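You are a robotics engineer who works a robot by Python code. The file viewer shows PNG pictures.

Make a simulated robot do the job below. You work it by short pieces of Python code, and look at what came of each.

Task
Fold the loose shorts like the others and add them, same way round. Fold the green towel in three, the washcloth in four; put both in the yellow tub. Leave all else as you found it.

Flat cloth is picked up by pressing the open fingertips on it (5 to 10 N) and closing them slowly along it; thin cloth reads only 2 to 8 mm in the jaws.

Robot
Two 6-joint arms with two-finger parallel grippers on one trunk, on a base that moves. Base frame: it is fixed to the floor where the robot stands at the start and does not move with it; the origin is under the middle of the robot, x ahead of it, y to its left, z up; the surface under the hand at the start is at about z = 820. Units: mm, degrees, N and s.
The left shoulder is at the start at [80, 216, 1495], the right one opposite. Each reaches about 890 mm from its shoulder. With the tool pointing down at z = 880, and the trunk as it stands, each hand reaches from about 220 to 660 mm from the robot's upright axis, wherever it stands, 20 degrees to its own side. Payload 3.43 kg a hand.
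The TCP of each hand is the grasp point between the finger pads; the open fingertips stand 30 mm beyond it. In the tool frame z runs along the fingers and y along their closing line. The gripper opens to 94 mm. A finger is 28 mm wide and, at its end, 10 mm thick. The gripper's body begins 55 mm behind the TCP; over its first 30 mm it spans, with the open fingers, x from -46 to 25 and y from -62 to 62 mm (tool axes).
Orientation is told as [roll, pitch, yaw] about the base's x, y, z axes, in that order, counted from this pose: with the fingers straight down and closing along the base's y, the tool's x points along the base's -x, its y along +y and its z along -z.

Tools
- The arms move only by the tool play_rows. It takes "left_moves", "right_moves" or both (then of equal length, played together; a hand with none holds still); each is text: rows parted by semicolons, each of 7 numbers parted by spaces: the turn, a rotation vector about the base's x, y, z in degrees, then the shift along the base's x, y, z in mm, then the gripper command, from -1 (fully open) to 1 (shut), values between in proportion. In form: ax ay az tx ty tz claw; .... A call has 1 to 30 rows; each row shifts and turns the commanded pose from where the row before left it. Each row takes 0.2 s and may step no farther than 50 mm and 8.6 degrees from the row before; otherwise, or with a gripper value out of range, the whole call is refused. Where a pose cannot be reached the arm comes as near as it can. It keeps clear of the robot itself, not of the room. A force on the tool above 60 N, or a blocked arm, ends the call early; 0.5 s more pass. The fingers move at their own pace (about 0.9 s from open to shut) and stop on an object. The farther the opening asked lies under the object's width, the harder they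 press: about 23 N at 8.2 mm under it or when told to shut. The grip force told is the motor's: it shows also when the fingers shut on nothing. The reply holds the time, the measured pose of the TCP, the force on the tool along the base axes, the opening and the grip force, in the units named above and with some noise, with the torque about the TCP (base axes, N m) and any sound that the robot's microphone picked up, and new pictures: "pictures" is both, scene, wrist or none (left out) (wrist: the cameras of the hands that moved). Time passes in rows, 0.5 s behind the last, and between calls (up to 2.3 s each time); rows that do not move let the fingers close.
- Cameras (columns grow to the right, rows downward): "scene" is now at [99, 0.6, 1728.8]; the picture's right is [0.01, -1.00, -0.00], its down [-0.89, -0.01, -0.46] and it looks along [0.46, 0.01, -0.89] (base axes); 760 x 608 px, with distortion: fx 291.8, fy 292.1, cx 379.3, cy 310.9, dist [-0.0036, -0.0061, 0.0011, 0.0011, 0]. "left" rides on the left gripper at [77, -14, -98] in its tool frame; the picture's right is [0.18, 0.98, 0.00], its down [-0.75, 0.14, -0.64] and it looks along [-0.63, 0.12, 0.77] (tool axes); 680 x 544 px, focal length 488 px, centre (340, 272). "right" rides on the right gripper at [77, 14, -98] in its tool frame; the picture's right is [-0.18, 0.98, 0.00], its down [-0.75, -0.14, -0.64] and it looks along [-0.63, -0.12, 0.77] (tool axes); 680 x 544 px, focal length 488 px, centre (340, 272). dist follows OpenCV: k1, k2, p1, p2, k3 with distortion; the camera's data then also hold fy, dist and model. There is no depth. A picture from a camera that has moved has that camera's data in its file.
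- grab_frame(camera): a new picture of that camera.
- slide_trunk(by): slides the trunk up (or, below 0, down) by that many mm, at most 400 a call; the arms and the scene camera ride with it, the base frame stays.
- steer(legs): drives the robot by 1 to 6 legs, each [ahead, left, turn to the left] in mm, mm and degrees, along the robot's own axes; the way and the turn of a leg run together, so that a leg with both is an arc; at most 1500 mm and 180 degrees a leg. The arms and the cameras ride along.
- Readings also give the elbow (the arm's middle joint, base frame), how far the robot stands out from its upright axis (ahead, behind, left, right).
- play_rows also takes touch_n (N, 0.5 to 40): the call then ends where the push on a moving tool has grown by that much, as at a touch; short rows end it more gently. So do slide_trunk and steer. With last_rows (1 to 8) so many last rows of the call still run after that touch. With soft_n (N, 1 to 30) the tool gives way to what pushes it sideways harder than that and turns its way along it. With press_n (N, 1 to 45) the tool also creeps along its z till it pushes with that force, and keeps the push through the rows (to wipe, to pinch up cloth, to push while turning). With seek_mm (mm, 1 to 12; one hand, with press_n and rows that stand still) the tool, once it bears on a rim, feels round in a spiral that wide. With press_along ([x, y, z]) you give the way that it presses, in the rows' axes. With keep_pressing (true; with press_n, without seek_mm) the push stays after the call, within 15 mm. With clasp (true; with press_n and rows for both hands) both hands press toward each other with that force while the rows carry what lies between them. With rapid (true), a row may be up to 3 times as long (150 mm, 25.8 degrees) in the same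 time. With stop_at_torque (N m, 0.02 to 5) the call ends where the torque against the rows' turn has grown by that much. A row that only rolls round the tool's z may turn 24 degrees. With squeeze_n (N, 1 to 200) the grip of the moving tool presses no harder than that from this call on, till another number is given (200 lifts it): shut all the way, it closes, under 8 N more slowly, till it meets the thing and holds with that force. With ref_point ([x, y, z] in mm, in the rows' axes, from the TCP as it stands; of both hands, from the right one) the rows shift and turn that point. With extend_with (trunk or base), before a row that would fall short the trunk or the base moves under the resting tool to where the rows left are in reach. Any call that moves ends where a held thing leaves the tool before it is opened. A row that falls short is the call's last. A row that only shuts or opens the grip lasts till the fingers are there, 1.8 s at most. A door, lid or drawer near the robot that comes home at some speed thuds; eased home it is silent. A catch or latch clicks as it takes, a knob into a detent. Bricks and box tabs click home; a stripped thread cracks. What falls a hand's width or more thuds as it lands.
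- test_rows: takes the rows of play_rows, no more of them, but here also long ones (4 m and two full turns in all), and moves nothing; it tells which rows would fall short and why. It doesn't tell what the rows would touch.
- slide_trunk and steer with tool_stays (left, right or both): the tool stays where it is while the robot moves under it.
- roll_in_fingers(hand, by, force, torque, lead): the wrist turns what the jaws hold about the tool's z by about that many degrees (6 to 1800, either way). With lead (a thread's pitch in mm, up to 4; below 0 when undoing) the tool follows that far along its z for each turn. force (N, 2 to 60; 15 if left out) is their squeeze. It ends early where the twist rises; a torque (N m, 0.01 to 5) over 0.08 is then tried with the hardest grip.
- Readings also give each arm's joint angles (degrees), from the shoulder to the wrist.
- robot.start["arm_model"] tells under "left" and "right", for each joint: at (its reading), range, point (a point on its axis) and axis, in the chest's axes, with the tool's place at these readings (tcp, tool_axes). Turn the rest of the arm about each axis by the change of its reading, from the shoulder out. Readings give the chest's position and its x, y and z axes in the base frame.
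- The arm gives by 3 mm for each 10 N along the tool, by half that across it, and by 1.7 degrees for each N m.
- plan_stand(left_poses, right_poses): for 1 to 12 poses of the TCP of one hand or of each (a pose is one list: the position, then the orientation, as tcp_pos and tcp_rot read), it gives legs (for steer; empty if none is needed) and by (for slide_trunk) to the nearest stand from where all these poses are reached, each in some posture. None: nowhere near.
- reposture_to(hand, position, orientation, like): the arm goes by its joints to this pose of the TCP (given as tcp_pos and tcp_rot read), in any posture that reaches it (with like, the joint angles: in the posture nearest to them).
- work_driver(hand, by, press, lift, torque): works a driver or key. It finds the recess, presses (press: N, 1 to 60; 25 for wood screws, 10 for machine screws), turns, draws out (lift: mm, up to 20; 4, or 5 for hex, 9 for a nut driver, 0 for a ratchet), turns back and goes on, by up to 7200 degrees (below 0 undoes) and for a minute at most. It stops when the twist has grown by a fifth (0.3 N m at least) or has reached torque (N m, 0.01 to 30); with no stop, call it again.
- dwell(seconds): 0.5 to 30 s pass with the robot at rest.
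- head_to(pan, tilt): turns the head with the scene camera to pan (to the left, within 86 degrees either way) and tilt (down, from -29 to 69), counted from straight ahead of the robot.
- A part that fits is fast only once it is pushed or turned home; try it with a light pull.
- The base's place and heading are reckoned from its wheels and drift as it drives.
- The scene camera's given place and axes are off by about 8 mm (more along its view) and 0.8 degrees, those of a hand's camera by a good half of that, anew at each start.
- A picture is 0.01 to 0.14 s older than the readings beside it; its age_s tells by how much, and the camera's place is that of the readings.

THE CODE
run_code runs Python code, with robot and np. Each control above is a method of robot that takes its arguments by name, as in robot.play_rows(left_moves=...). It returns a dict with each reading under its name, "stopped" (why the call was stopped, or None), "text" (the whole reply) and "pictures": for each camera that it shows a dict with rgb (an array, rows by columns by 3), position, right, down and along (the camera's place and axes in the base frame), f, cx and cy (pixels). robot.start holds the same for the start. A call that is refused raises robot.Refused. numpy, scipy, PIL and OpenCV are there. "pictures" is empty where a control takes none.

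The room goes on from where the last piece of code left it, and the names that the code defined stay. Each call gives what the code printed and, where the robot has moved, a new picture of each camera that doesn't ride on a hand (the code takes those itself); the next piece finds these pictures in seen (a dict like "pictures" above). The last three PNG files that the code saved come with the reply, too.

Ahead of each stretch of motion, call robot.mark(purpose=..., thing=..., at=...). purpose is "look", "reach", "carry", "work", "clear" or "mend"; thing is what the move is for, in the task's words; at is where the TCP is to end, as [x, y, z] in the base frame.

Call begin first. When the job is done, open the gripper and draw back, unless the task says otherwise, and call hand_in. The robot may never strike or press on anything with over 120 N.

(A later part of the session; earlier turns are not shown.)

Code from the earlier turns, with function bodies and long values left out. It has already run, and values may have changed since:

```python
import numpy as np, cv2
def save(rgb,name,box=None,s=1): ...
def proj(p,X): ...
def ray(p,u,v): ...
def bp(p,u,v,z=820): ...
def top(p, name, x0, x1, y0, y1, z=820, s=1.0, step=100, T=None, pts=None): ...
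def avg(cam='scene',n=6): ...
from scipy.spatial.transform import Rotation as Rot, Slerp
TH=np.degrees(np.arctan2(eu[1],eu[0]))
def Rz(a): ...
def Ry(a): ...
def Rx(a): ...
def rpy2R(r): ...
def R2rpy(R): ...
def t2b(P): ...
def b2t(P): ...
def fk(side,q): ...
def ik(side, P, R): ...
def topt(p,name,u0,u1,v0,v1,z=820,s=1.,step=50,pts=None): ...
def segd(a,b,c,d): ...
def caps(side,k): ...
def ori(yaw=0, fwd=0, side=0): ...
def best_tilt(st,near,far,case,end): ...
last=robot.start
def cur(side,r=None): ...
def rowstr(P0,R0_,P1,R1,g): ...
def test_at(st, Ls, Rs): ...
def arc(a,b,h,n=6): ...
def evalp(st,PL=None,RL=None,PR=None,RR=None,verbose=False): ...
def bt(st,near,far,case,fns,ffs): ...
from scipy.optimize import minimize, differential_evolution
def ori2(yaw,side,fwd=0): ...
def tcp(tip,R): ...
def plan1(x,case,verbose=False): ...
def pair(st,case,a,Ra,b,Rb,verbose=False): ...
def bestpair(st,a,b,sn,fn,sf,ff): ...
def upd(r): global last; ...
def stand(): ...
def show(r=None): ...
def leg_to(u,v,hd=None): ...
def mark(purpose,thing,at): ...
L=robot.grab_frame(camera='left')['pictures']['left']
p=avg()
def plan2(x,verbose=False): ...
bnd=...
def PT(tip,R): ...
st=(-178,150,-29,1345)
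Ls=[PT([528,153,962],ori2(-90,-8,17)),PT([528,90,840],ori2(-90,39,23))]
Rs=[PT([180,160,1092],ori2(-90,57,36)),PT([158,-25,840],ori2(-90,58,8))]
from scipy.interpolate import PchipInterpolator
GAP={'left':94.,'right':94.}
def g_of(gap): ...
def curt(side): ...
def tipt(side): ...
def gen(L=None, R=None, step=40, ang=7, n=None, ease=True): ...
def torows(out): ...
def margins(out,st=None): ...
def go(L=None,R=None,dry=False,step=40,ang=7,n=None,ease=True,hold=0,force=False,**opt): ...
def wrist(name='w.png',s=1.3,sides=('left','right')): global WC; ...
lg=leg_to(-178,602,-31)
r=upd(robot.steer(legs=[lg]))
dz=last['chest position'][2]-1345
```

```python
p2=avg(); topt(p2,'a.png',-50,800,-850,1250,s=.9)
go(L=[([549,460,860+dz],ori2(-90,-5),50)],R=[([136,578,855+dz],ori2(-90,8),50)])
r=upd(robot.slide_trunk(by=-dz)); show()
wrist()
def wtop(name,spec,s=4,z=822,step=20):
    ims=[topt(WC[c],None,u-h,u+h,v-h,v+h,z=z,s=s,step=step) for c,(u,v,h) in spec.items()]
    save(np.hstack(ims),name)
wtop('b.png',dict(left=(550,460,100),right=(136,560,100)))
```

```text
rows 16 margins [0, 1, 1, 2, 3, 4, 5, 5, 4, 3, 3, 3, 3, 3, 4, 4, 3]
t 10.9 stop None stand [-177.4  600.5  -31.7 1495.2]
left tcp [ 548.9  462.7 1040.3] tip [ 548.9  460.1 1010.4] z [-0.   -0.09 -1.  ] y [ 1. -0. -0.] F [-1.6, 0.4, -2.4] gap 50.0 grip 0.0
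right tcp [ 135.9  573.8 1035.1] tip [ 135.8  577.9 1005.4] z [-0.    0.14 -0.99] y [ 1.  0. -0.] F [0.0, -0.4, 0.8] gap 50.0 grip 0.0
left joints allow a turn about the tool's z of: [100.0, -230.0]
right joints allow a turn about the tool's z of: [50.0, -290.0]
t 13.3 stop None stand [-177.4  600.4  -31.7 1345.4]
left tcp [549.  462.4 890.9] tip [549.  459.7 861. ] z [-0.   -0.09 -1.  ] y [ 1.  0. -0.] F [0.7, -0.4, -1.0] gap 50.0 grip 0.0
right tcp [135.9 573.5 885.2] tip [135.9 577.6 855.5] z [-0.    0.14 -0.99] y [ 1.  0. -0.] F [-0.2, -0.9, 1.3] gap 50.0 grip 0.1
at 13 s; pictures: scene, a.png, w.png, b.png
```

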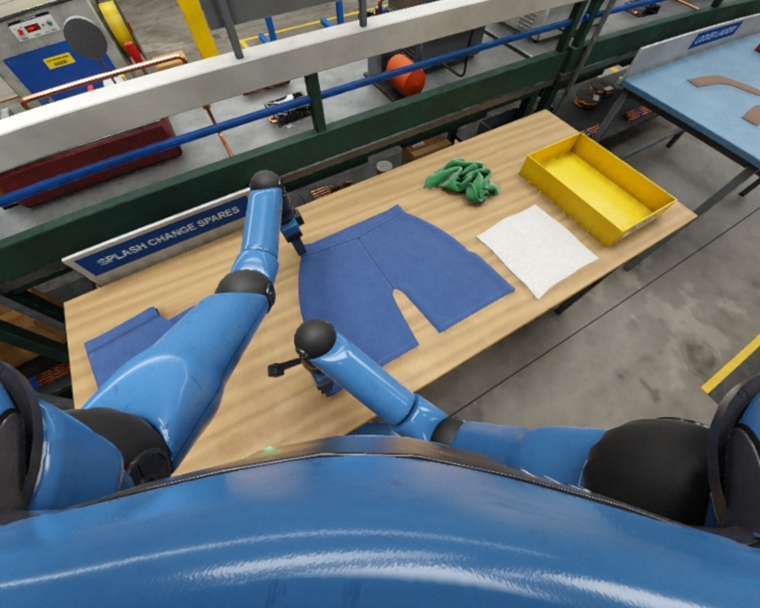

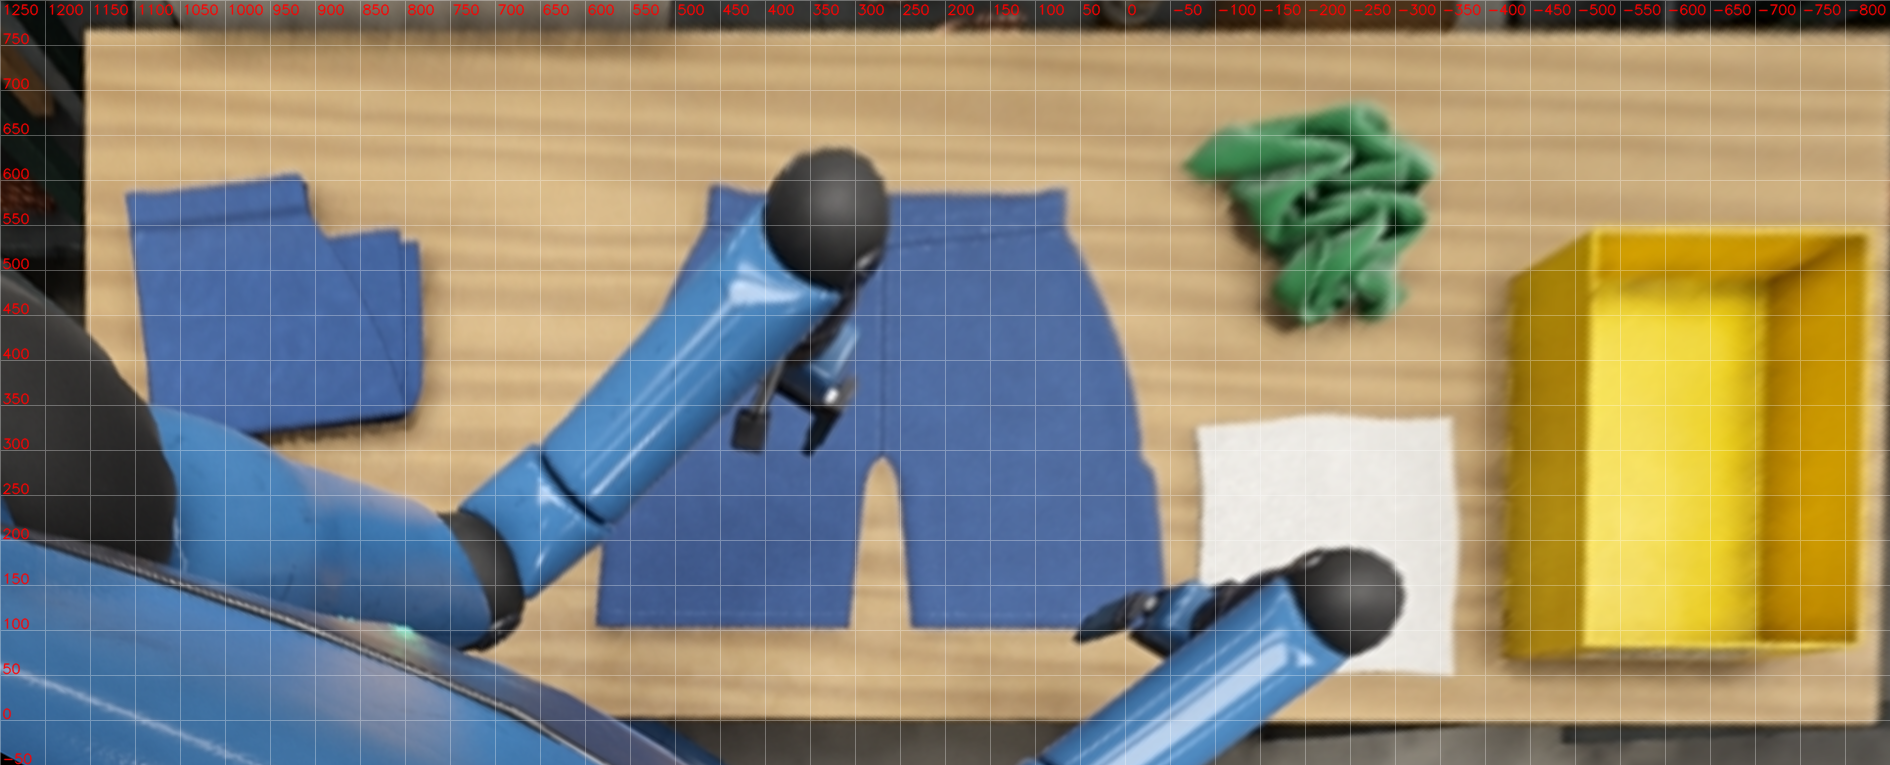

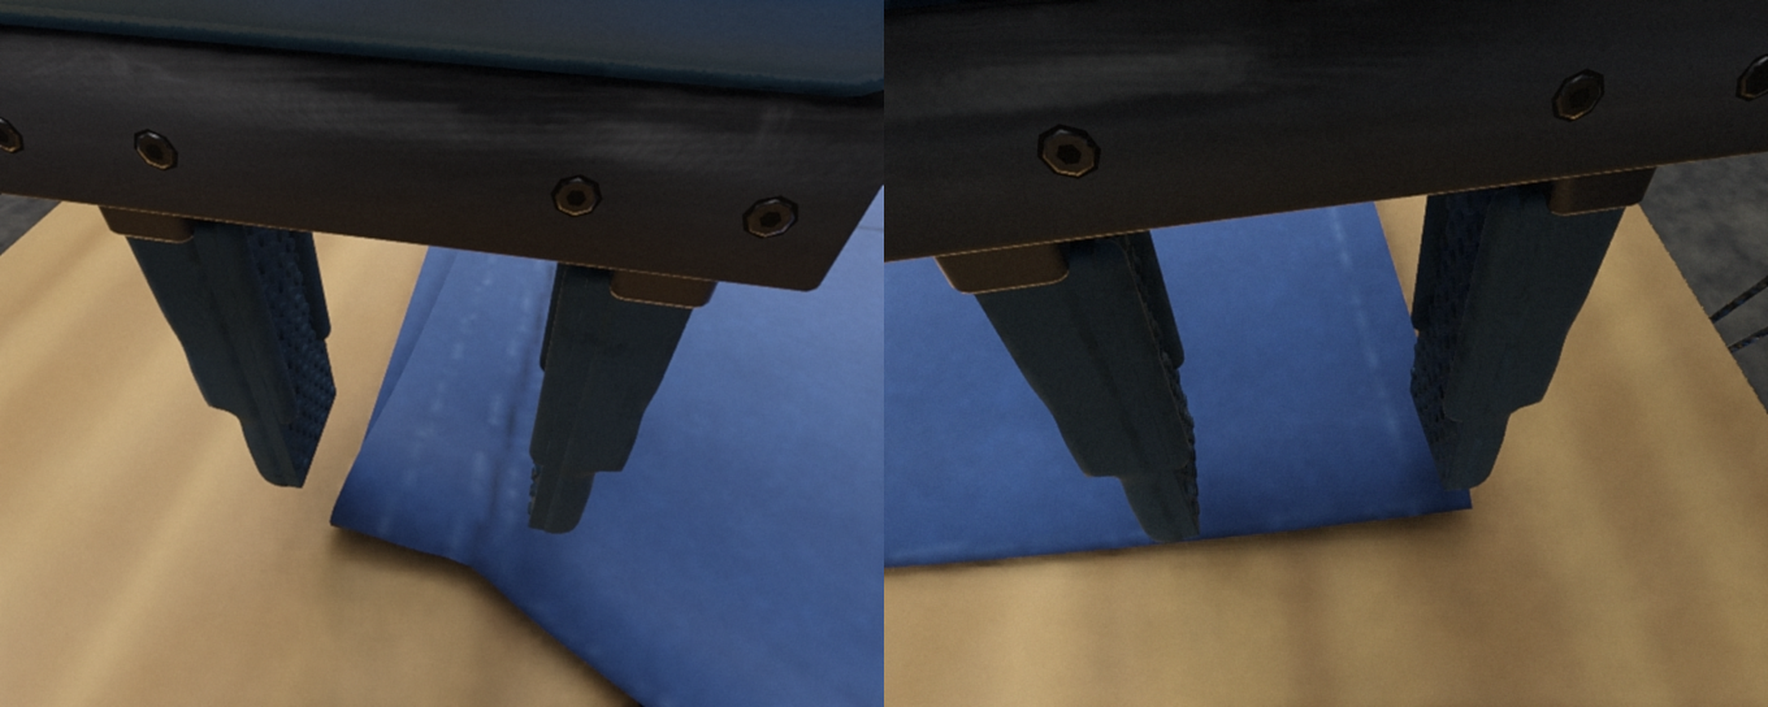

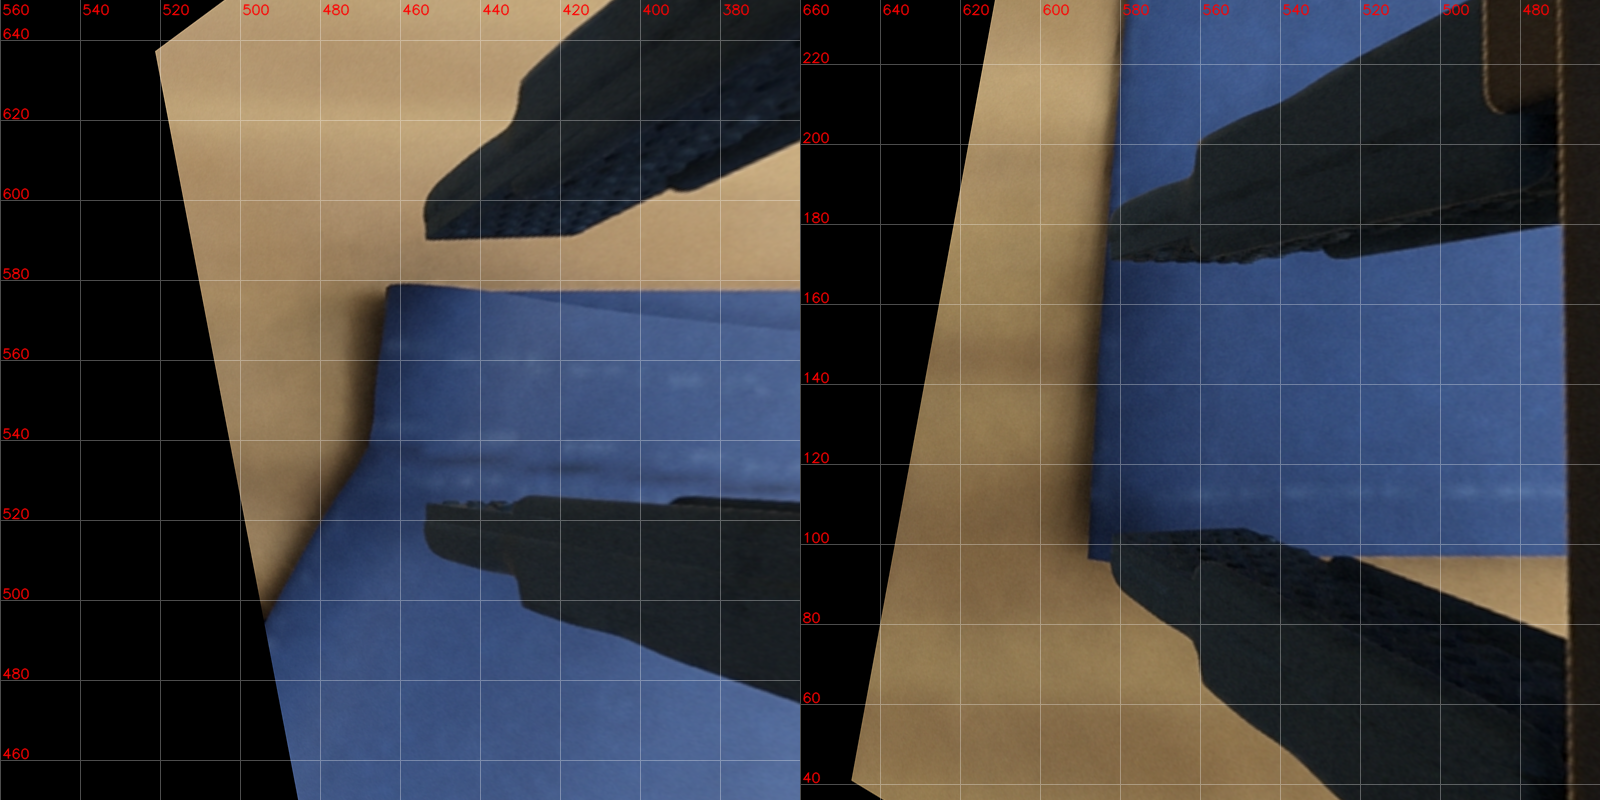

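```python
mark('reach','loose shorts',[535,456,853])
go(L=[([535,454,836],ori2(-105,-4))],R=[([137,575,836],ori2(-90,7))],step=12)
def still(s,n,gap=None): return ';'.join(['0 0 0 0 0 0 %.3f'%g_of(GAP[s] if gap is None else gap)]*n)
r=upd(robot.play_rows(left_moves=still('left',7),right_moves=still('right',7),press_n=7)); show()
wrist()
```

```text
rows 3 margins [3, 3, 4, 4]
t 14.2 stop None stand [-177.4  600.4  -31.7 1345.4]
left tcp [535.2 456.3 865. ] tip [535.2 454.3 835.1] z [-0.   -0.07 -1.  ] y [ 0.97 -0.26  0.02] F [0.6, -0.6, 0.2] gap 50.2 grip 0.1
right tcp [137.5 571.3 865. ] tip [137.4 575.  835.2] z [-0.    0.13 -0.99] y [ 1.  0. -0.] F [0.1, -1.3, 1.0] gap 50.0 grip 0.0
left joints allow a turn about the tool's z of: [90.0, -250.0]
right joints allow a turn about the tool's z of: [50.0, -290.0]
t 16.0 stop None stand [-177.4  600.5  -31.7 1345.4]
left tcp [535.  455.1 854. ] tip [535.  453.1 824.1] z [ 0.   -0.07 -1.  ] y [ 0.97 -0.26  0.02] F [-1.0, 0.0, 2.9] gap 50.2 grip 0.0
right tcp [135.9 572.6 855.5] tip [135.9 576.3 825.7] z [-0.    0.13 -0.99] y [1. 0. 0.] F [0.7, -1.7, 0.6] gap 50.0 grip 0.0
left joints allow a turn about the tool's z of: [90.0, -250.0]
right joints allow a turn about the tool's z of: [50.0, -290.0]
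at 16 s; pictures: scene, w.png
```

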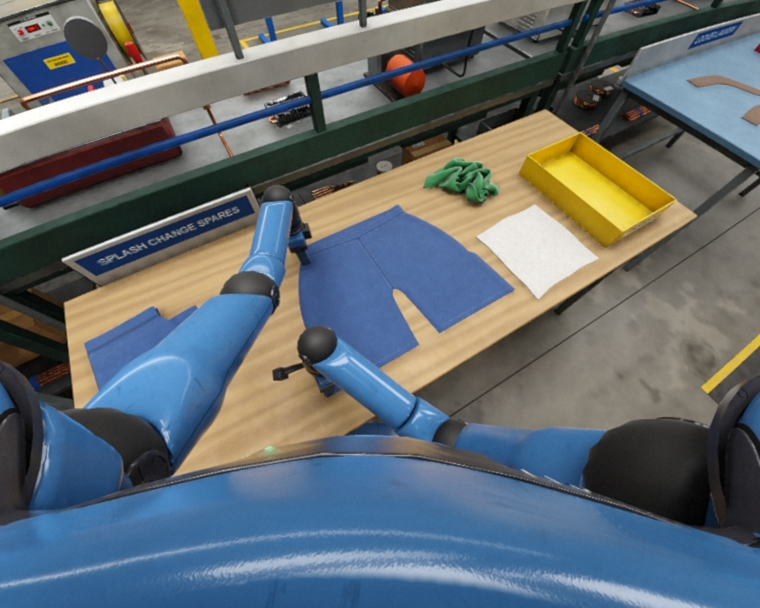

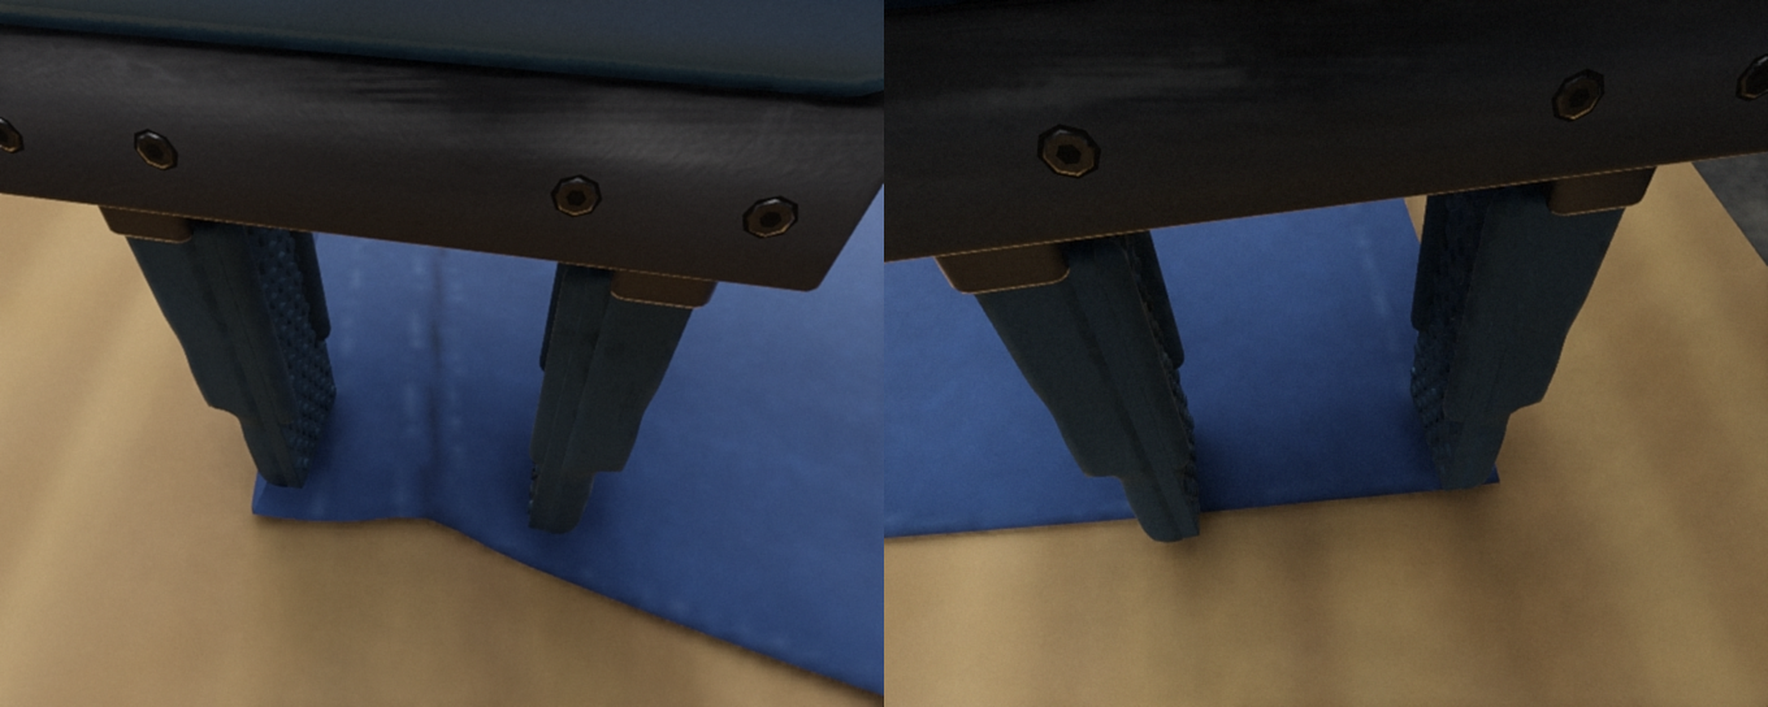

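```python
def pinch(dirs,press=8,pre=4,stepg=5,keep=1.0,**opt):
    # dirs: side -> +1/-1/0 : shift along tool y (table frame) so that one finger stays
    kw={}; n=int(np.ceil((max(GAP[s] for s in dirs)-13)/stepg))
    for s,d in dirs.items():
        P,R=cur(s); y=R[:,1].copy(); y[2]=0; y/=np.linalg.norm(y)
        rows=['0 0 0 0 0 0 %.3f'%g_of(GAP[s])]*pre; gs=np.linspace(GAP[s],13,n+1)
        for i in range(n):
            sh=y*d*(gs[i]-gs[i+1])/2
            rows.append('0 0 0 %.2f %.2f 0 %.3f'%(sh[0],sh[1],g_of(gs[i+1])))
        sh=y*d*3.5
        rows+=['0 0 0 %.2f %.2f 0 1'%(sh[0],sh[1])]+['0 0 0 0 0 0 1']*3
        kw[s+'_moves']=';'.join(rows); GAP[s]=0.
    r=upd(robot.play_rows(**kw,press_n=press,**opt)); show(); return r
mark('work','loose shorts',[514,459,853])
pinch(dict(left=-1,right=1))
wrist()
```

```text
t 19.4 stop None stand [-177.4  600.4  -31.7 1345.4]
left tcp [515.6 458.9 854.3] tip [516.1 456.8 824.4] z [ 0.01 -0.07 -1.  ] y [ 0.97 -0.26  0.03] F [3.8, -1.7, 7.7] gap 8.0 grip 9.8
right tcp [157.7 573.3 853.9] tip [157.8 577.1 824.1] z [ 0.    0.13 -0.99] y [ 1. -0.  0.] F [-2.4, -0.9, 7.8] gap 6.3 grip 5.5
left joints allow a turn about the tool's z of: [90.0, -250.0]
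right joints allow a turn about the tool's z of: [50.0, -280.0]
at 19 s; pictures: scene, w.png
```

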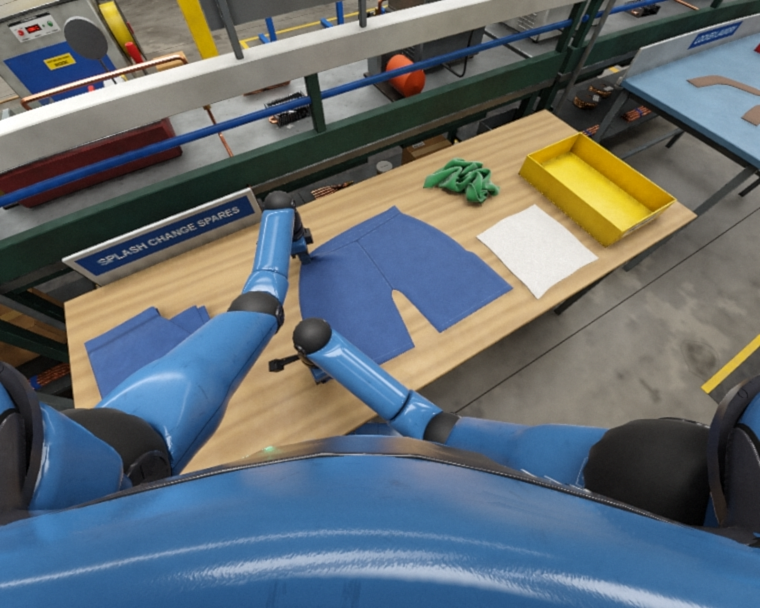

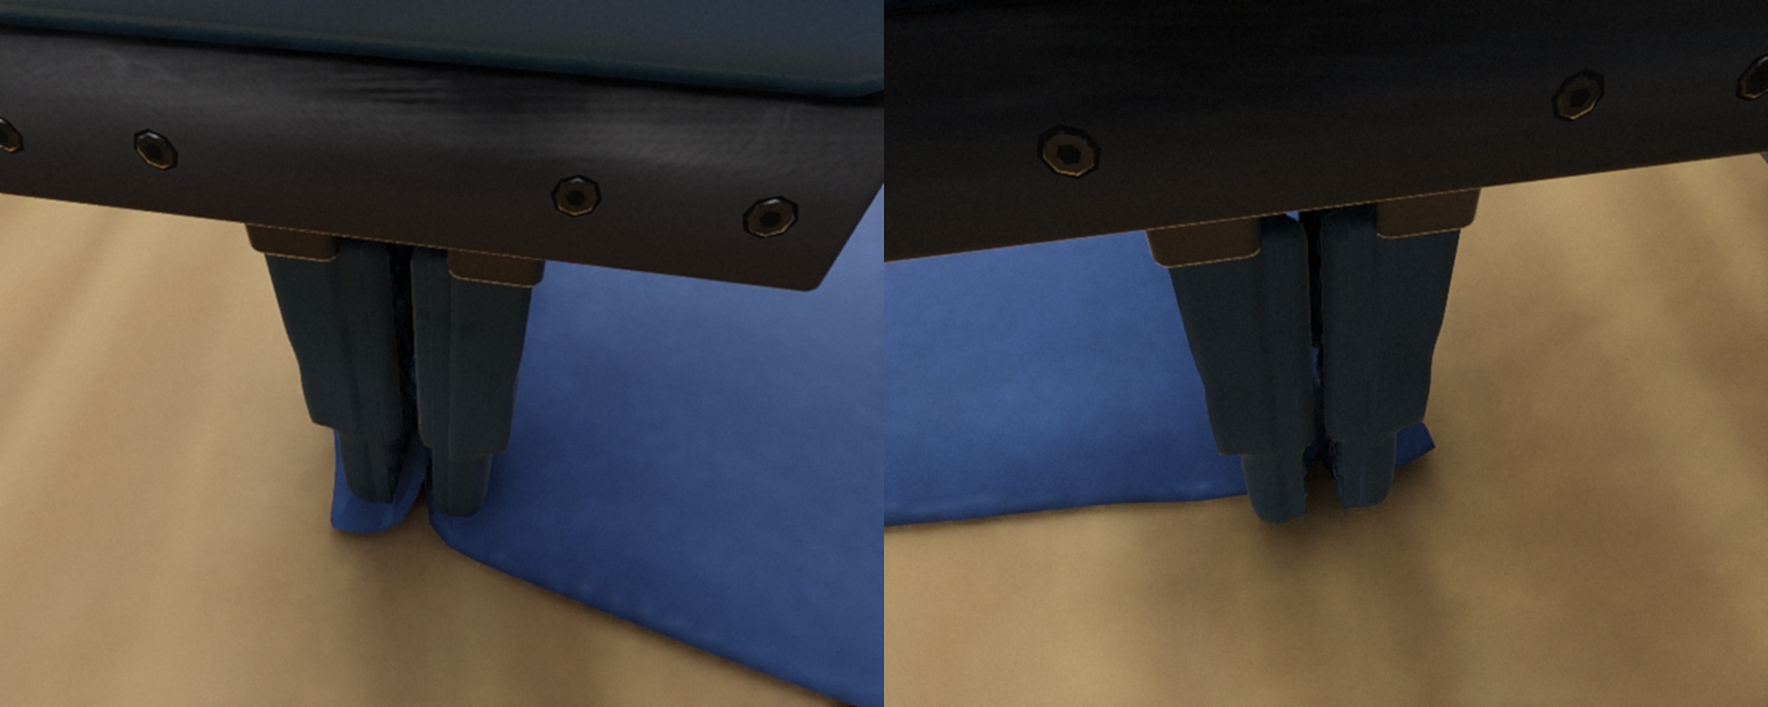

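```python
p=avg(); topt(p,'a.png',0,700,-150,750,s=1.6)
go(L=[([517,445,880],ori2(-103,-5,5),0),([520,393,955],ori2(-98,-8,17),0)],R=[([165,535,950],ori2(-90,30,18),0),([182,400,1088],ori2(-90,57,37),0)],step=25,ang=5,dry=True)
```

```text
rows 16 margins [2, 3, 4, 2, 1, 1, 3, 5, 8, 10, 9, 8, 7, 5, 5, 4, 3]
left hand would fall short: row 4 (row 4: the arm would meet the other arm; short by 7.0 mm and 1.0 degrees; the last pose is in reach with the trunk moved by -150.0 mm; with extend_with the robot looks for a place from which the rows are in reach)
right hand would fall short: row 4 (row 4: the arm would meet the other arm; short by 11.0 mm and 2.0 degrees; another posture of the arm reaches the last pose; with extend_with the robot looks for a place from which the rows are in reach)
at 19 s; pictures: scene, a.png
```

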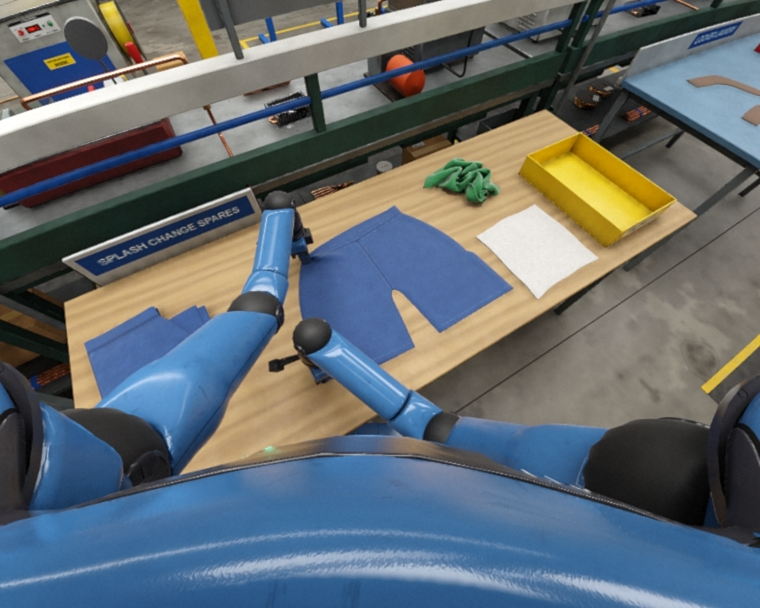

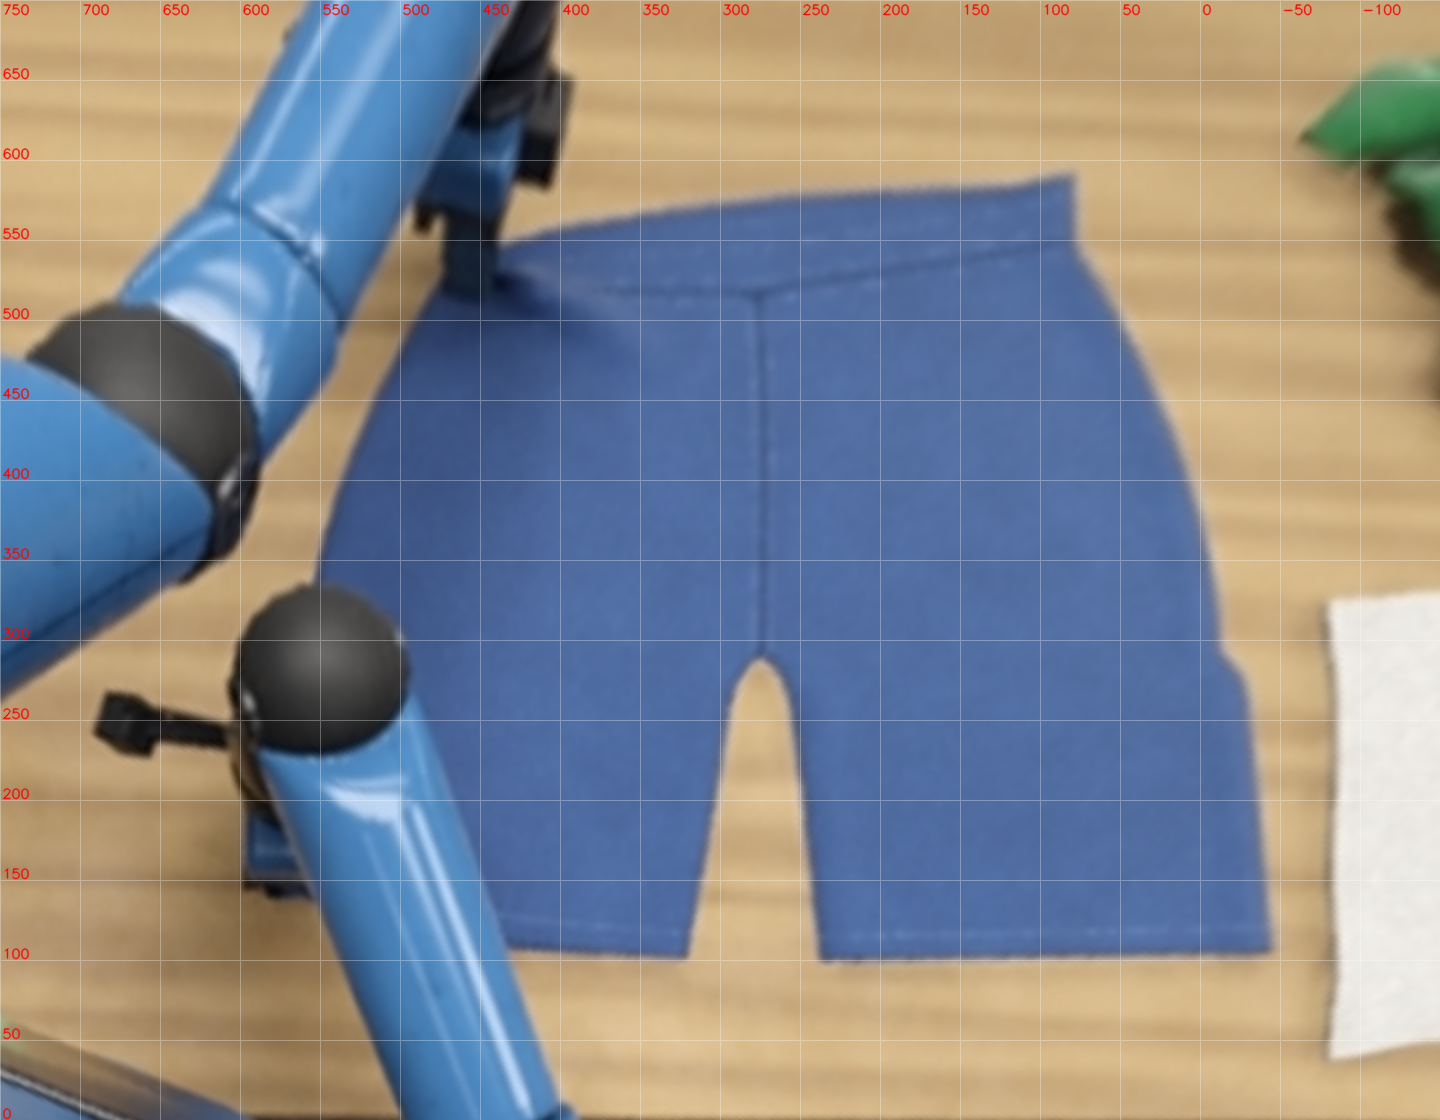

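```python
mark('work','loose shorts',[520,393,985])
go(L=[([518,452,855],ori2(-104,-5,0),0),([520,435,905],ori2(-102,-6,4),0),([522,393,955],ori2(-98,-8,12),0)],
   R=[([158,555,870],ori2(-90,22,9),0),([166,495,975],ori2(-90,42,24),0),([182,400,1088],ori2(-90,57,37),0)],step=25,ang=5)
wrist()
```

```text
rows 17 margins [2, 3, 6, 6, 6, 6, 6, 8, 10, 14, 13, 11, 9, 7, 6, 5, 4, 3]
t 23.4 stop None stand [-177.4  600.4  -31.7 1345.4]
left tcp [513.7 399.1 977. ] tip [519.6 395.  947.9] z [ 0.2  -0.14 -0.97] y [ 0.97 -0.14  0.22] F [-0.4, -0.1, -2.5] gap 4.4 grip 23.5
right tcp [ 173.5  374.4 1098. ] tip [ 183.4  399.5 1084.9] z [ 0.33  0.84 -0.44] y [ 0.8 -0.   0.6] F [4.1, -0.9, -1.7] gap 3.8 grip 23.1
left joints allow a turn about the tool's z of: [100.0, -230.0]
right joints allow a turn about the tool's z of: [80.0, -250.0]
at 25 s; pictures: scene, w.png
```

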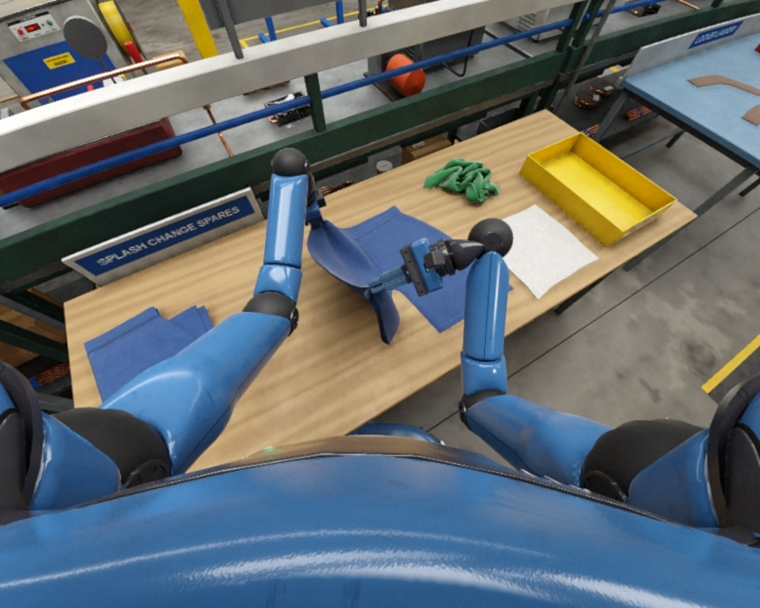

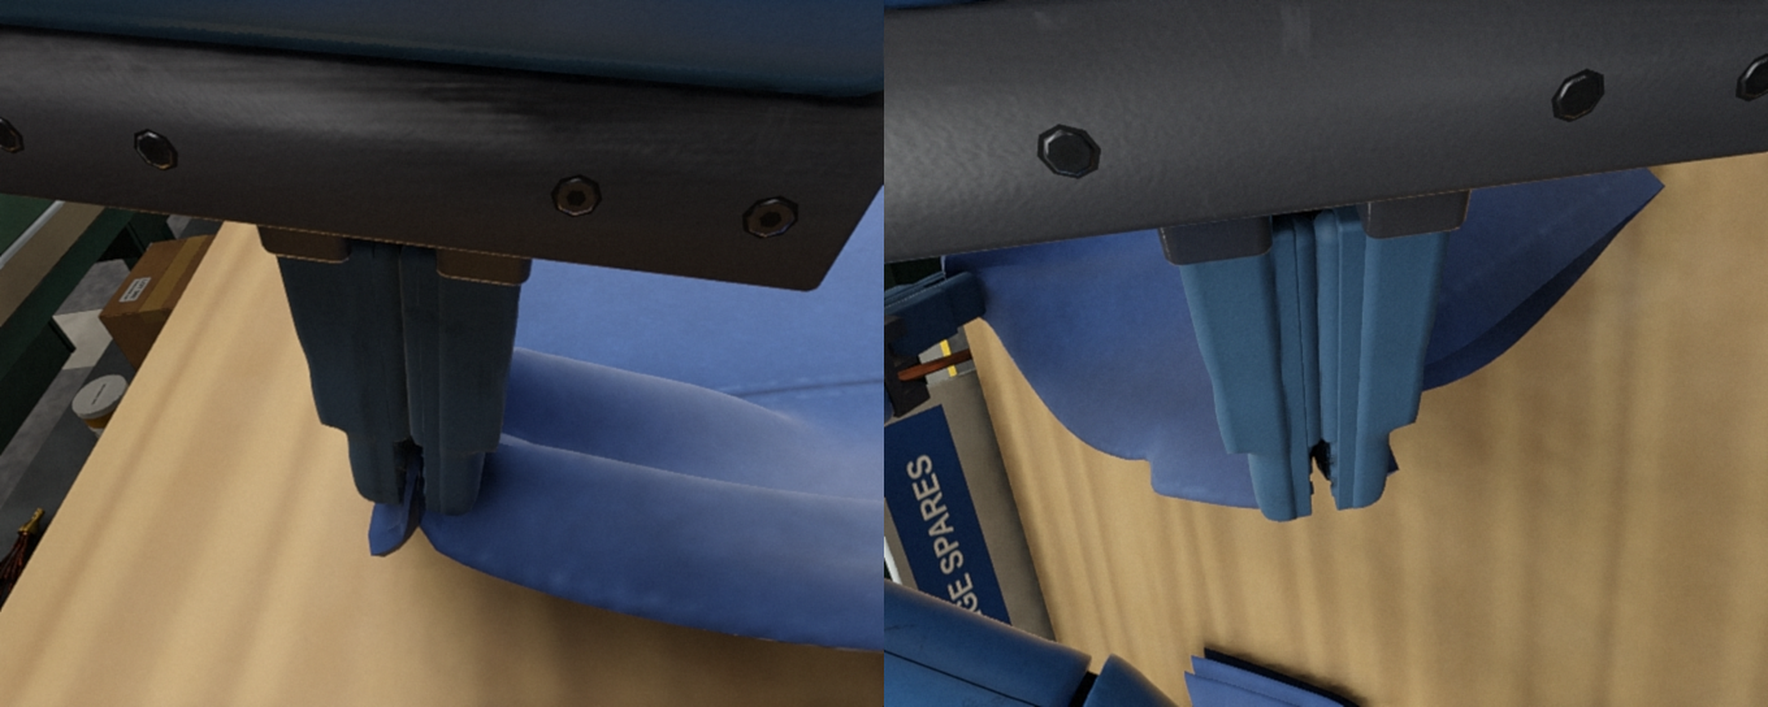

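```python
save(seen['scene']['rgb'],'a.png',(270,170,540,370),5)
s=stand(); PL,RL=curt('left'); PR,RR=curt('right')
for stay in (150,180,210):
    st=s-[0,240+stay,0,0]; d=np.array([0,-240,0])
    Ls=[(PL+d-np.array([0,stay*k,0]),RL) for k in (.5,0)]+[PT([520,120,915],ori2(-85,20,18)),PT([520,88,840],ori2(-78,38,20))]
    Rs=[(PR+d-np.array([0,stay*k,0]),RR) for k in (.5,0)]+[PT([168,50,990],ori2(-90,58,24)),PT([160,-25,840],ori2(-88,58,8))]
    print(stay,[round(evalp(st,*a,*b),1) for a,b in zip(Ls,Rs)],test_at(st,Ls,Rs))
```

```text
150 [np.float64(10.7), np.float64(7.6), np.float64(6.0), np.float64(-6.1)] left hand would fall short: row 4 (row 4: the arm is stretched; short by 7.0 mm and 2.0 degrees; the last pose is in reach with the trunk moved by -150.0 mm; with extend_with the robot looks for a place from which the rows are in reach)
180 [np.float64(10.4), np.float64(6.5), np.float64(9.5), np.float64(2.5)] every row is in reach
210 [np.float64(9.6), np.float64(4.3), np.float64(10.9), np.float64(9.3)] every row is in reach
at 29 s; pictures: scene, a.png
```

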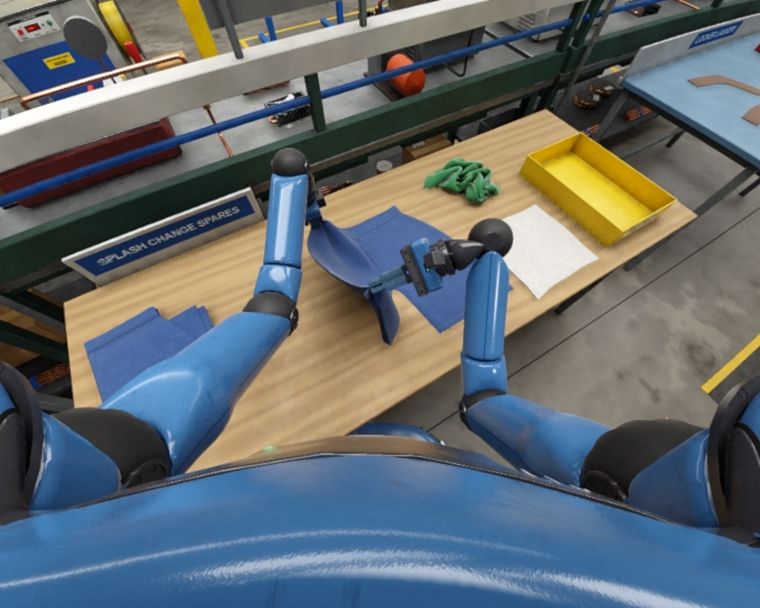

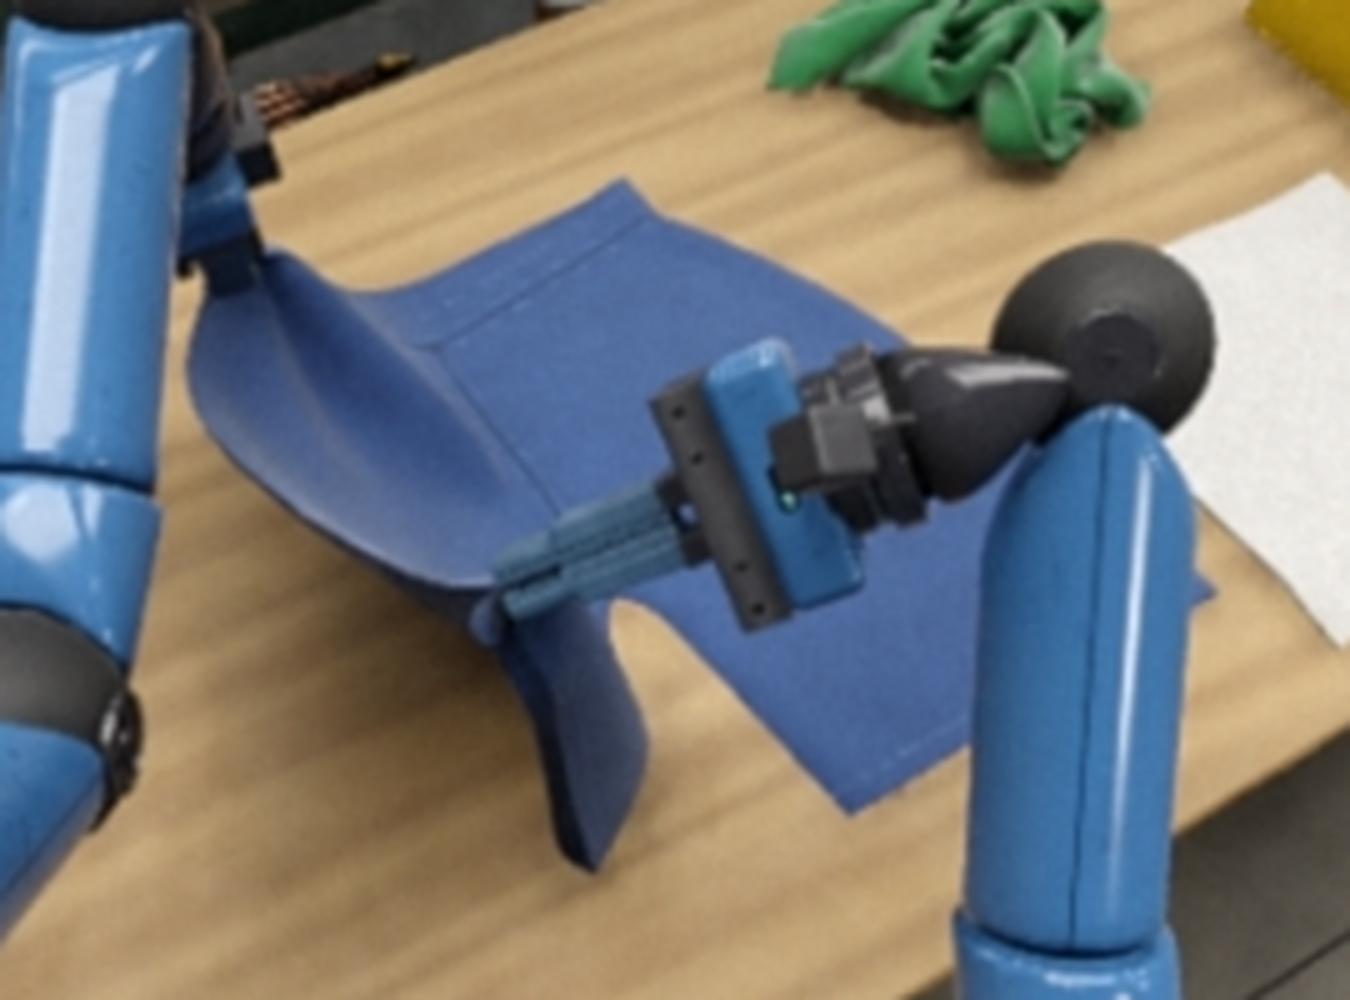

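```python
s=stand(); mark('work','loose shorts',[514,160,977])
r=upd(robot.steer(legs=[leg_to(-178,s[1]-235)])); show()
save(r['pictures']['scene']['rgb'],'a.png',(220,150,580,420),4)
s=stand()
r=upd(robot.steer(legs=[leg_to(-178,s[1]-195)],tool_stays='both')); show()
save(r['pictures']['scene']['rgb'],'b.png',(150,150,510,420),4)
wrist()
```

```text
t 31.7 stop None stand [-181.1  367.2  -31.7 1345.3]
left tcp [513.5 161.3 976.8] tip [519.3 157.2 947.7] z [ 0.19 -0.14 -0.97] y [ 0.97 -0.14  0.21] F [-1.6, -0.9, -1.9] gap 4.4 grip 23.2
right tcp [ 172.9  137.7 1097.5] tip [ 182.8  162.8 1084.5] z [ 0.33  0.84 -0.43] y [ 0.8  -0.01  0.6 ] F [5.8, 0.0, -1.5] gap 3.8 grip 23.1
t 37.6 stop None stand [-173.6  173.3  -32.  1345.4]
left tcp [512.6 161.6 976.7] tip [518.5 157.5 947.6] z [ 0.2  -0.14 -0.97] y [ 0.97 -0.14  0.22] F [1.2, -0.4, -1.1] gap 4.4 grip 23.5
right tcp [ 172.3  138.8 1097.5] tip [ 182.3  163.9 1084.4] z [ 0.33  0.84 -0.44] y [ 0.8  -0.01  0.6 ] F [3.8, -0.2, -2.6] gap 3.8 grip 23.0
at 38 s; pictures: scene, a.png, b.png, w.png
```

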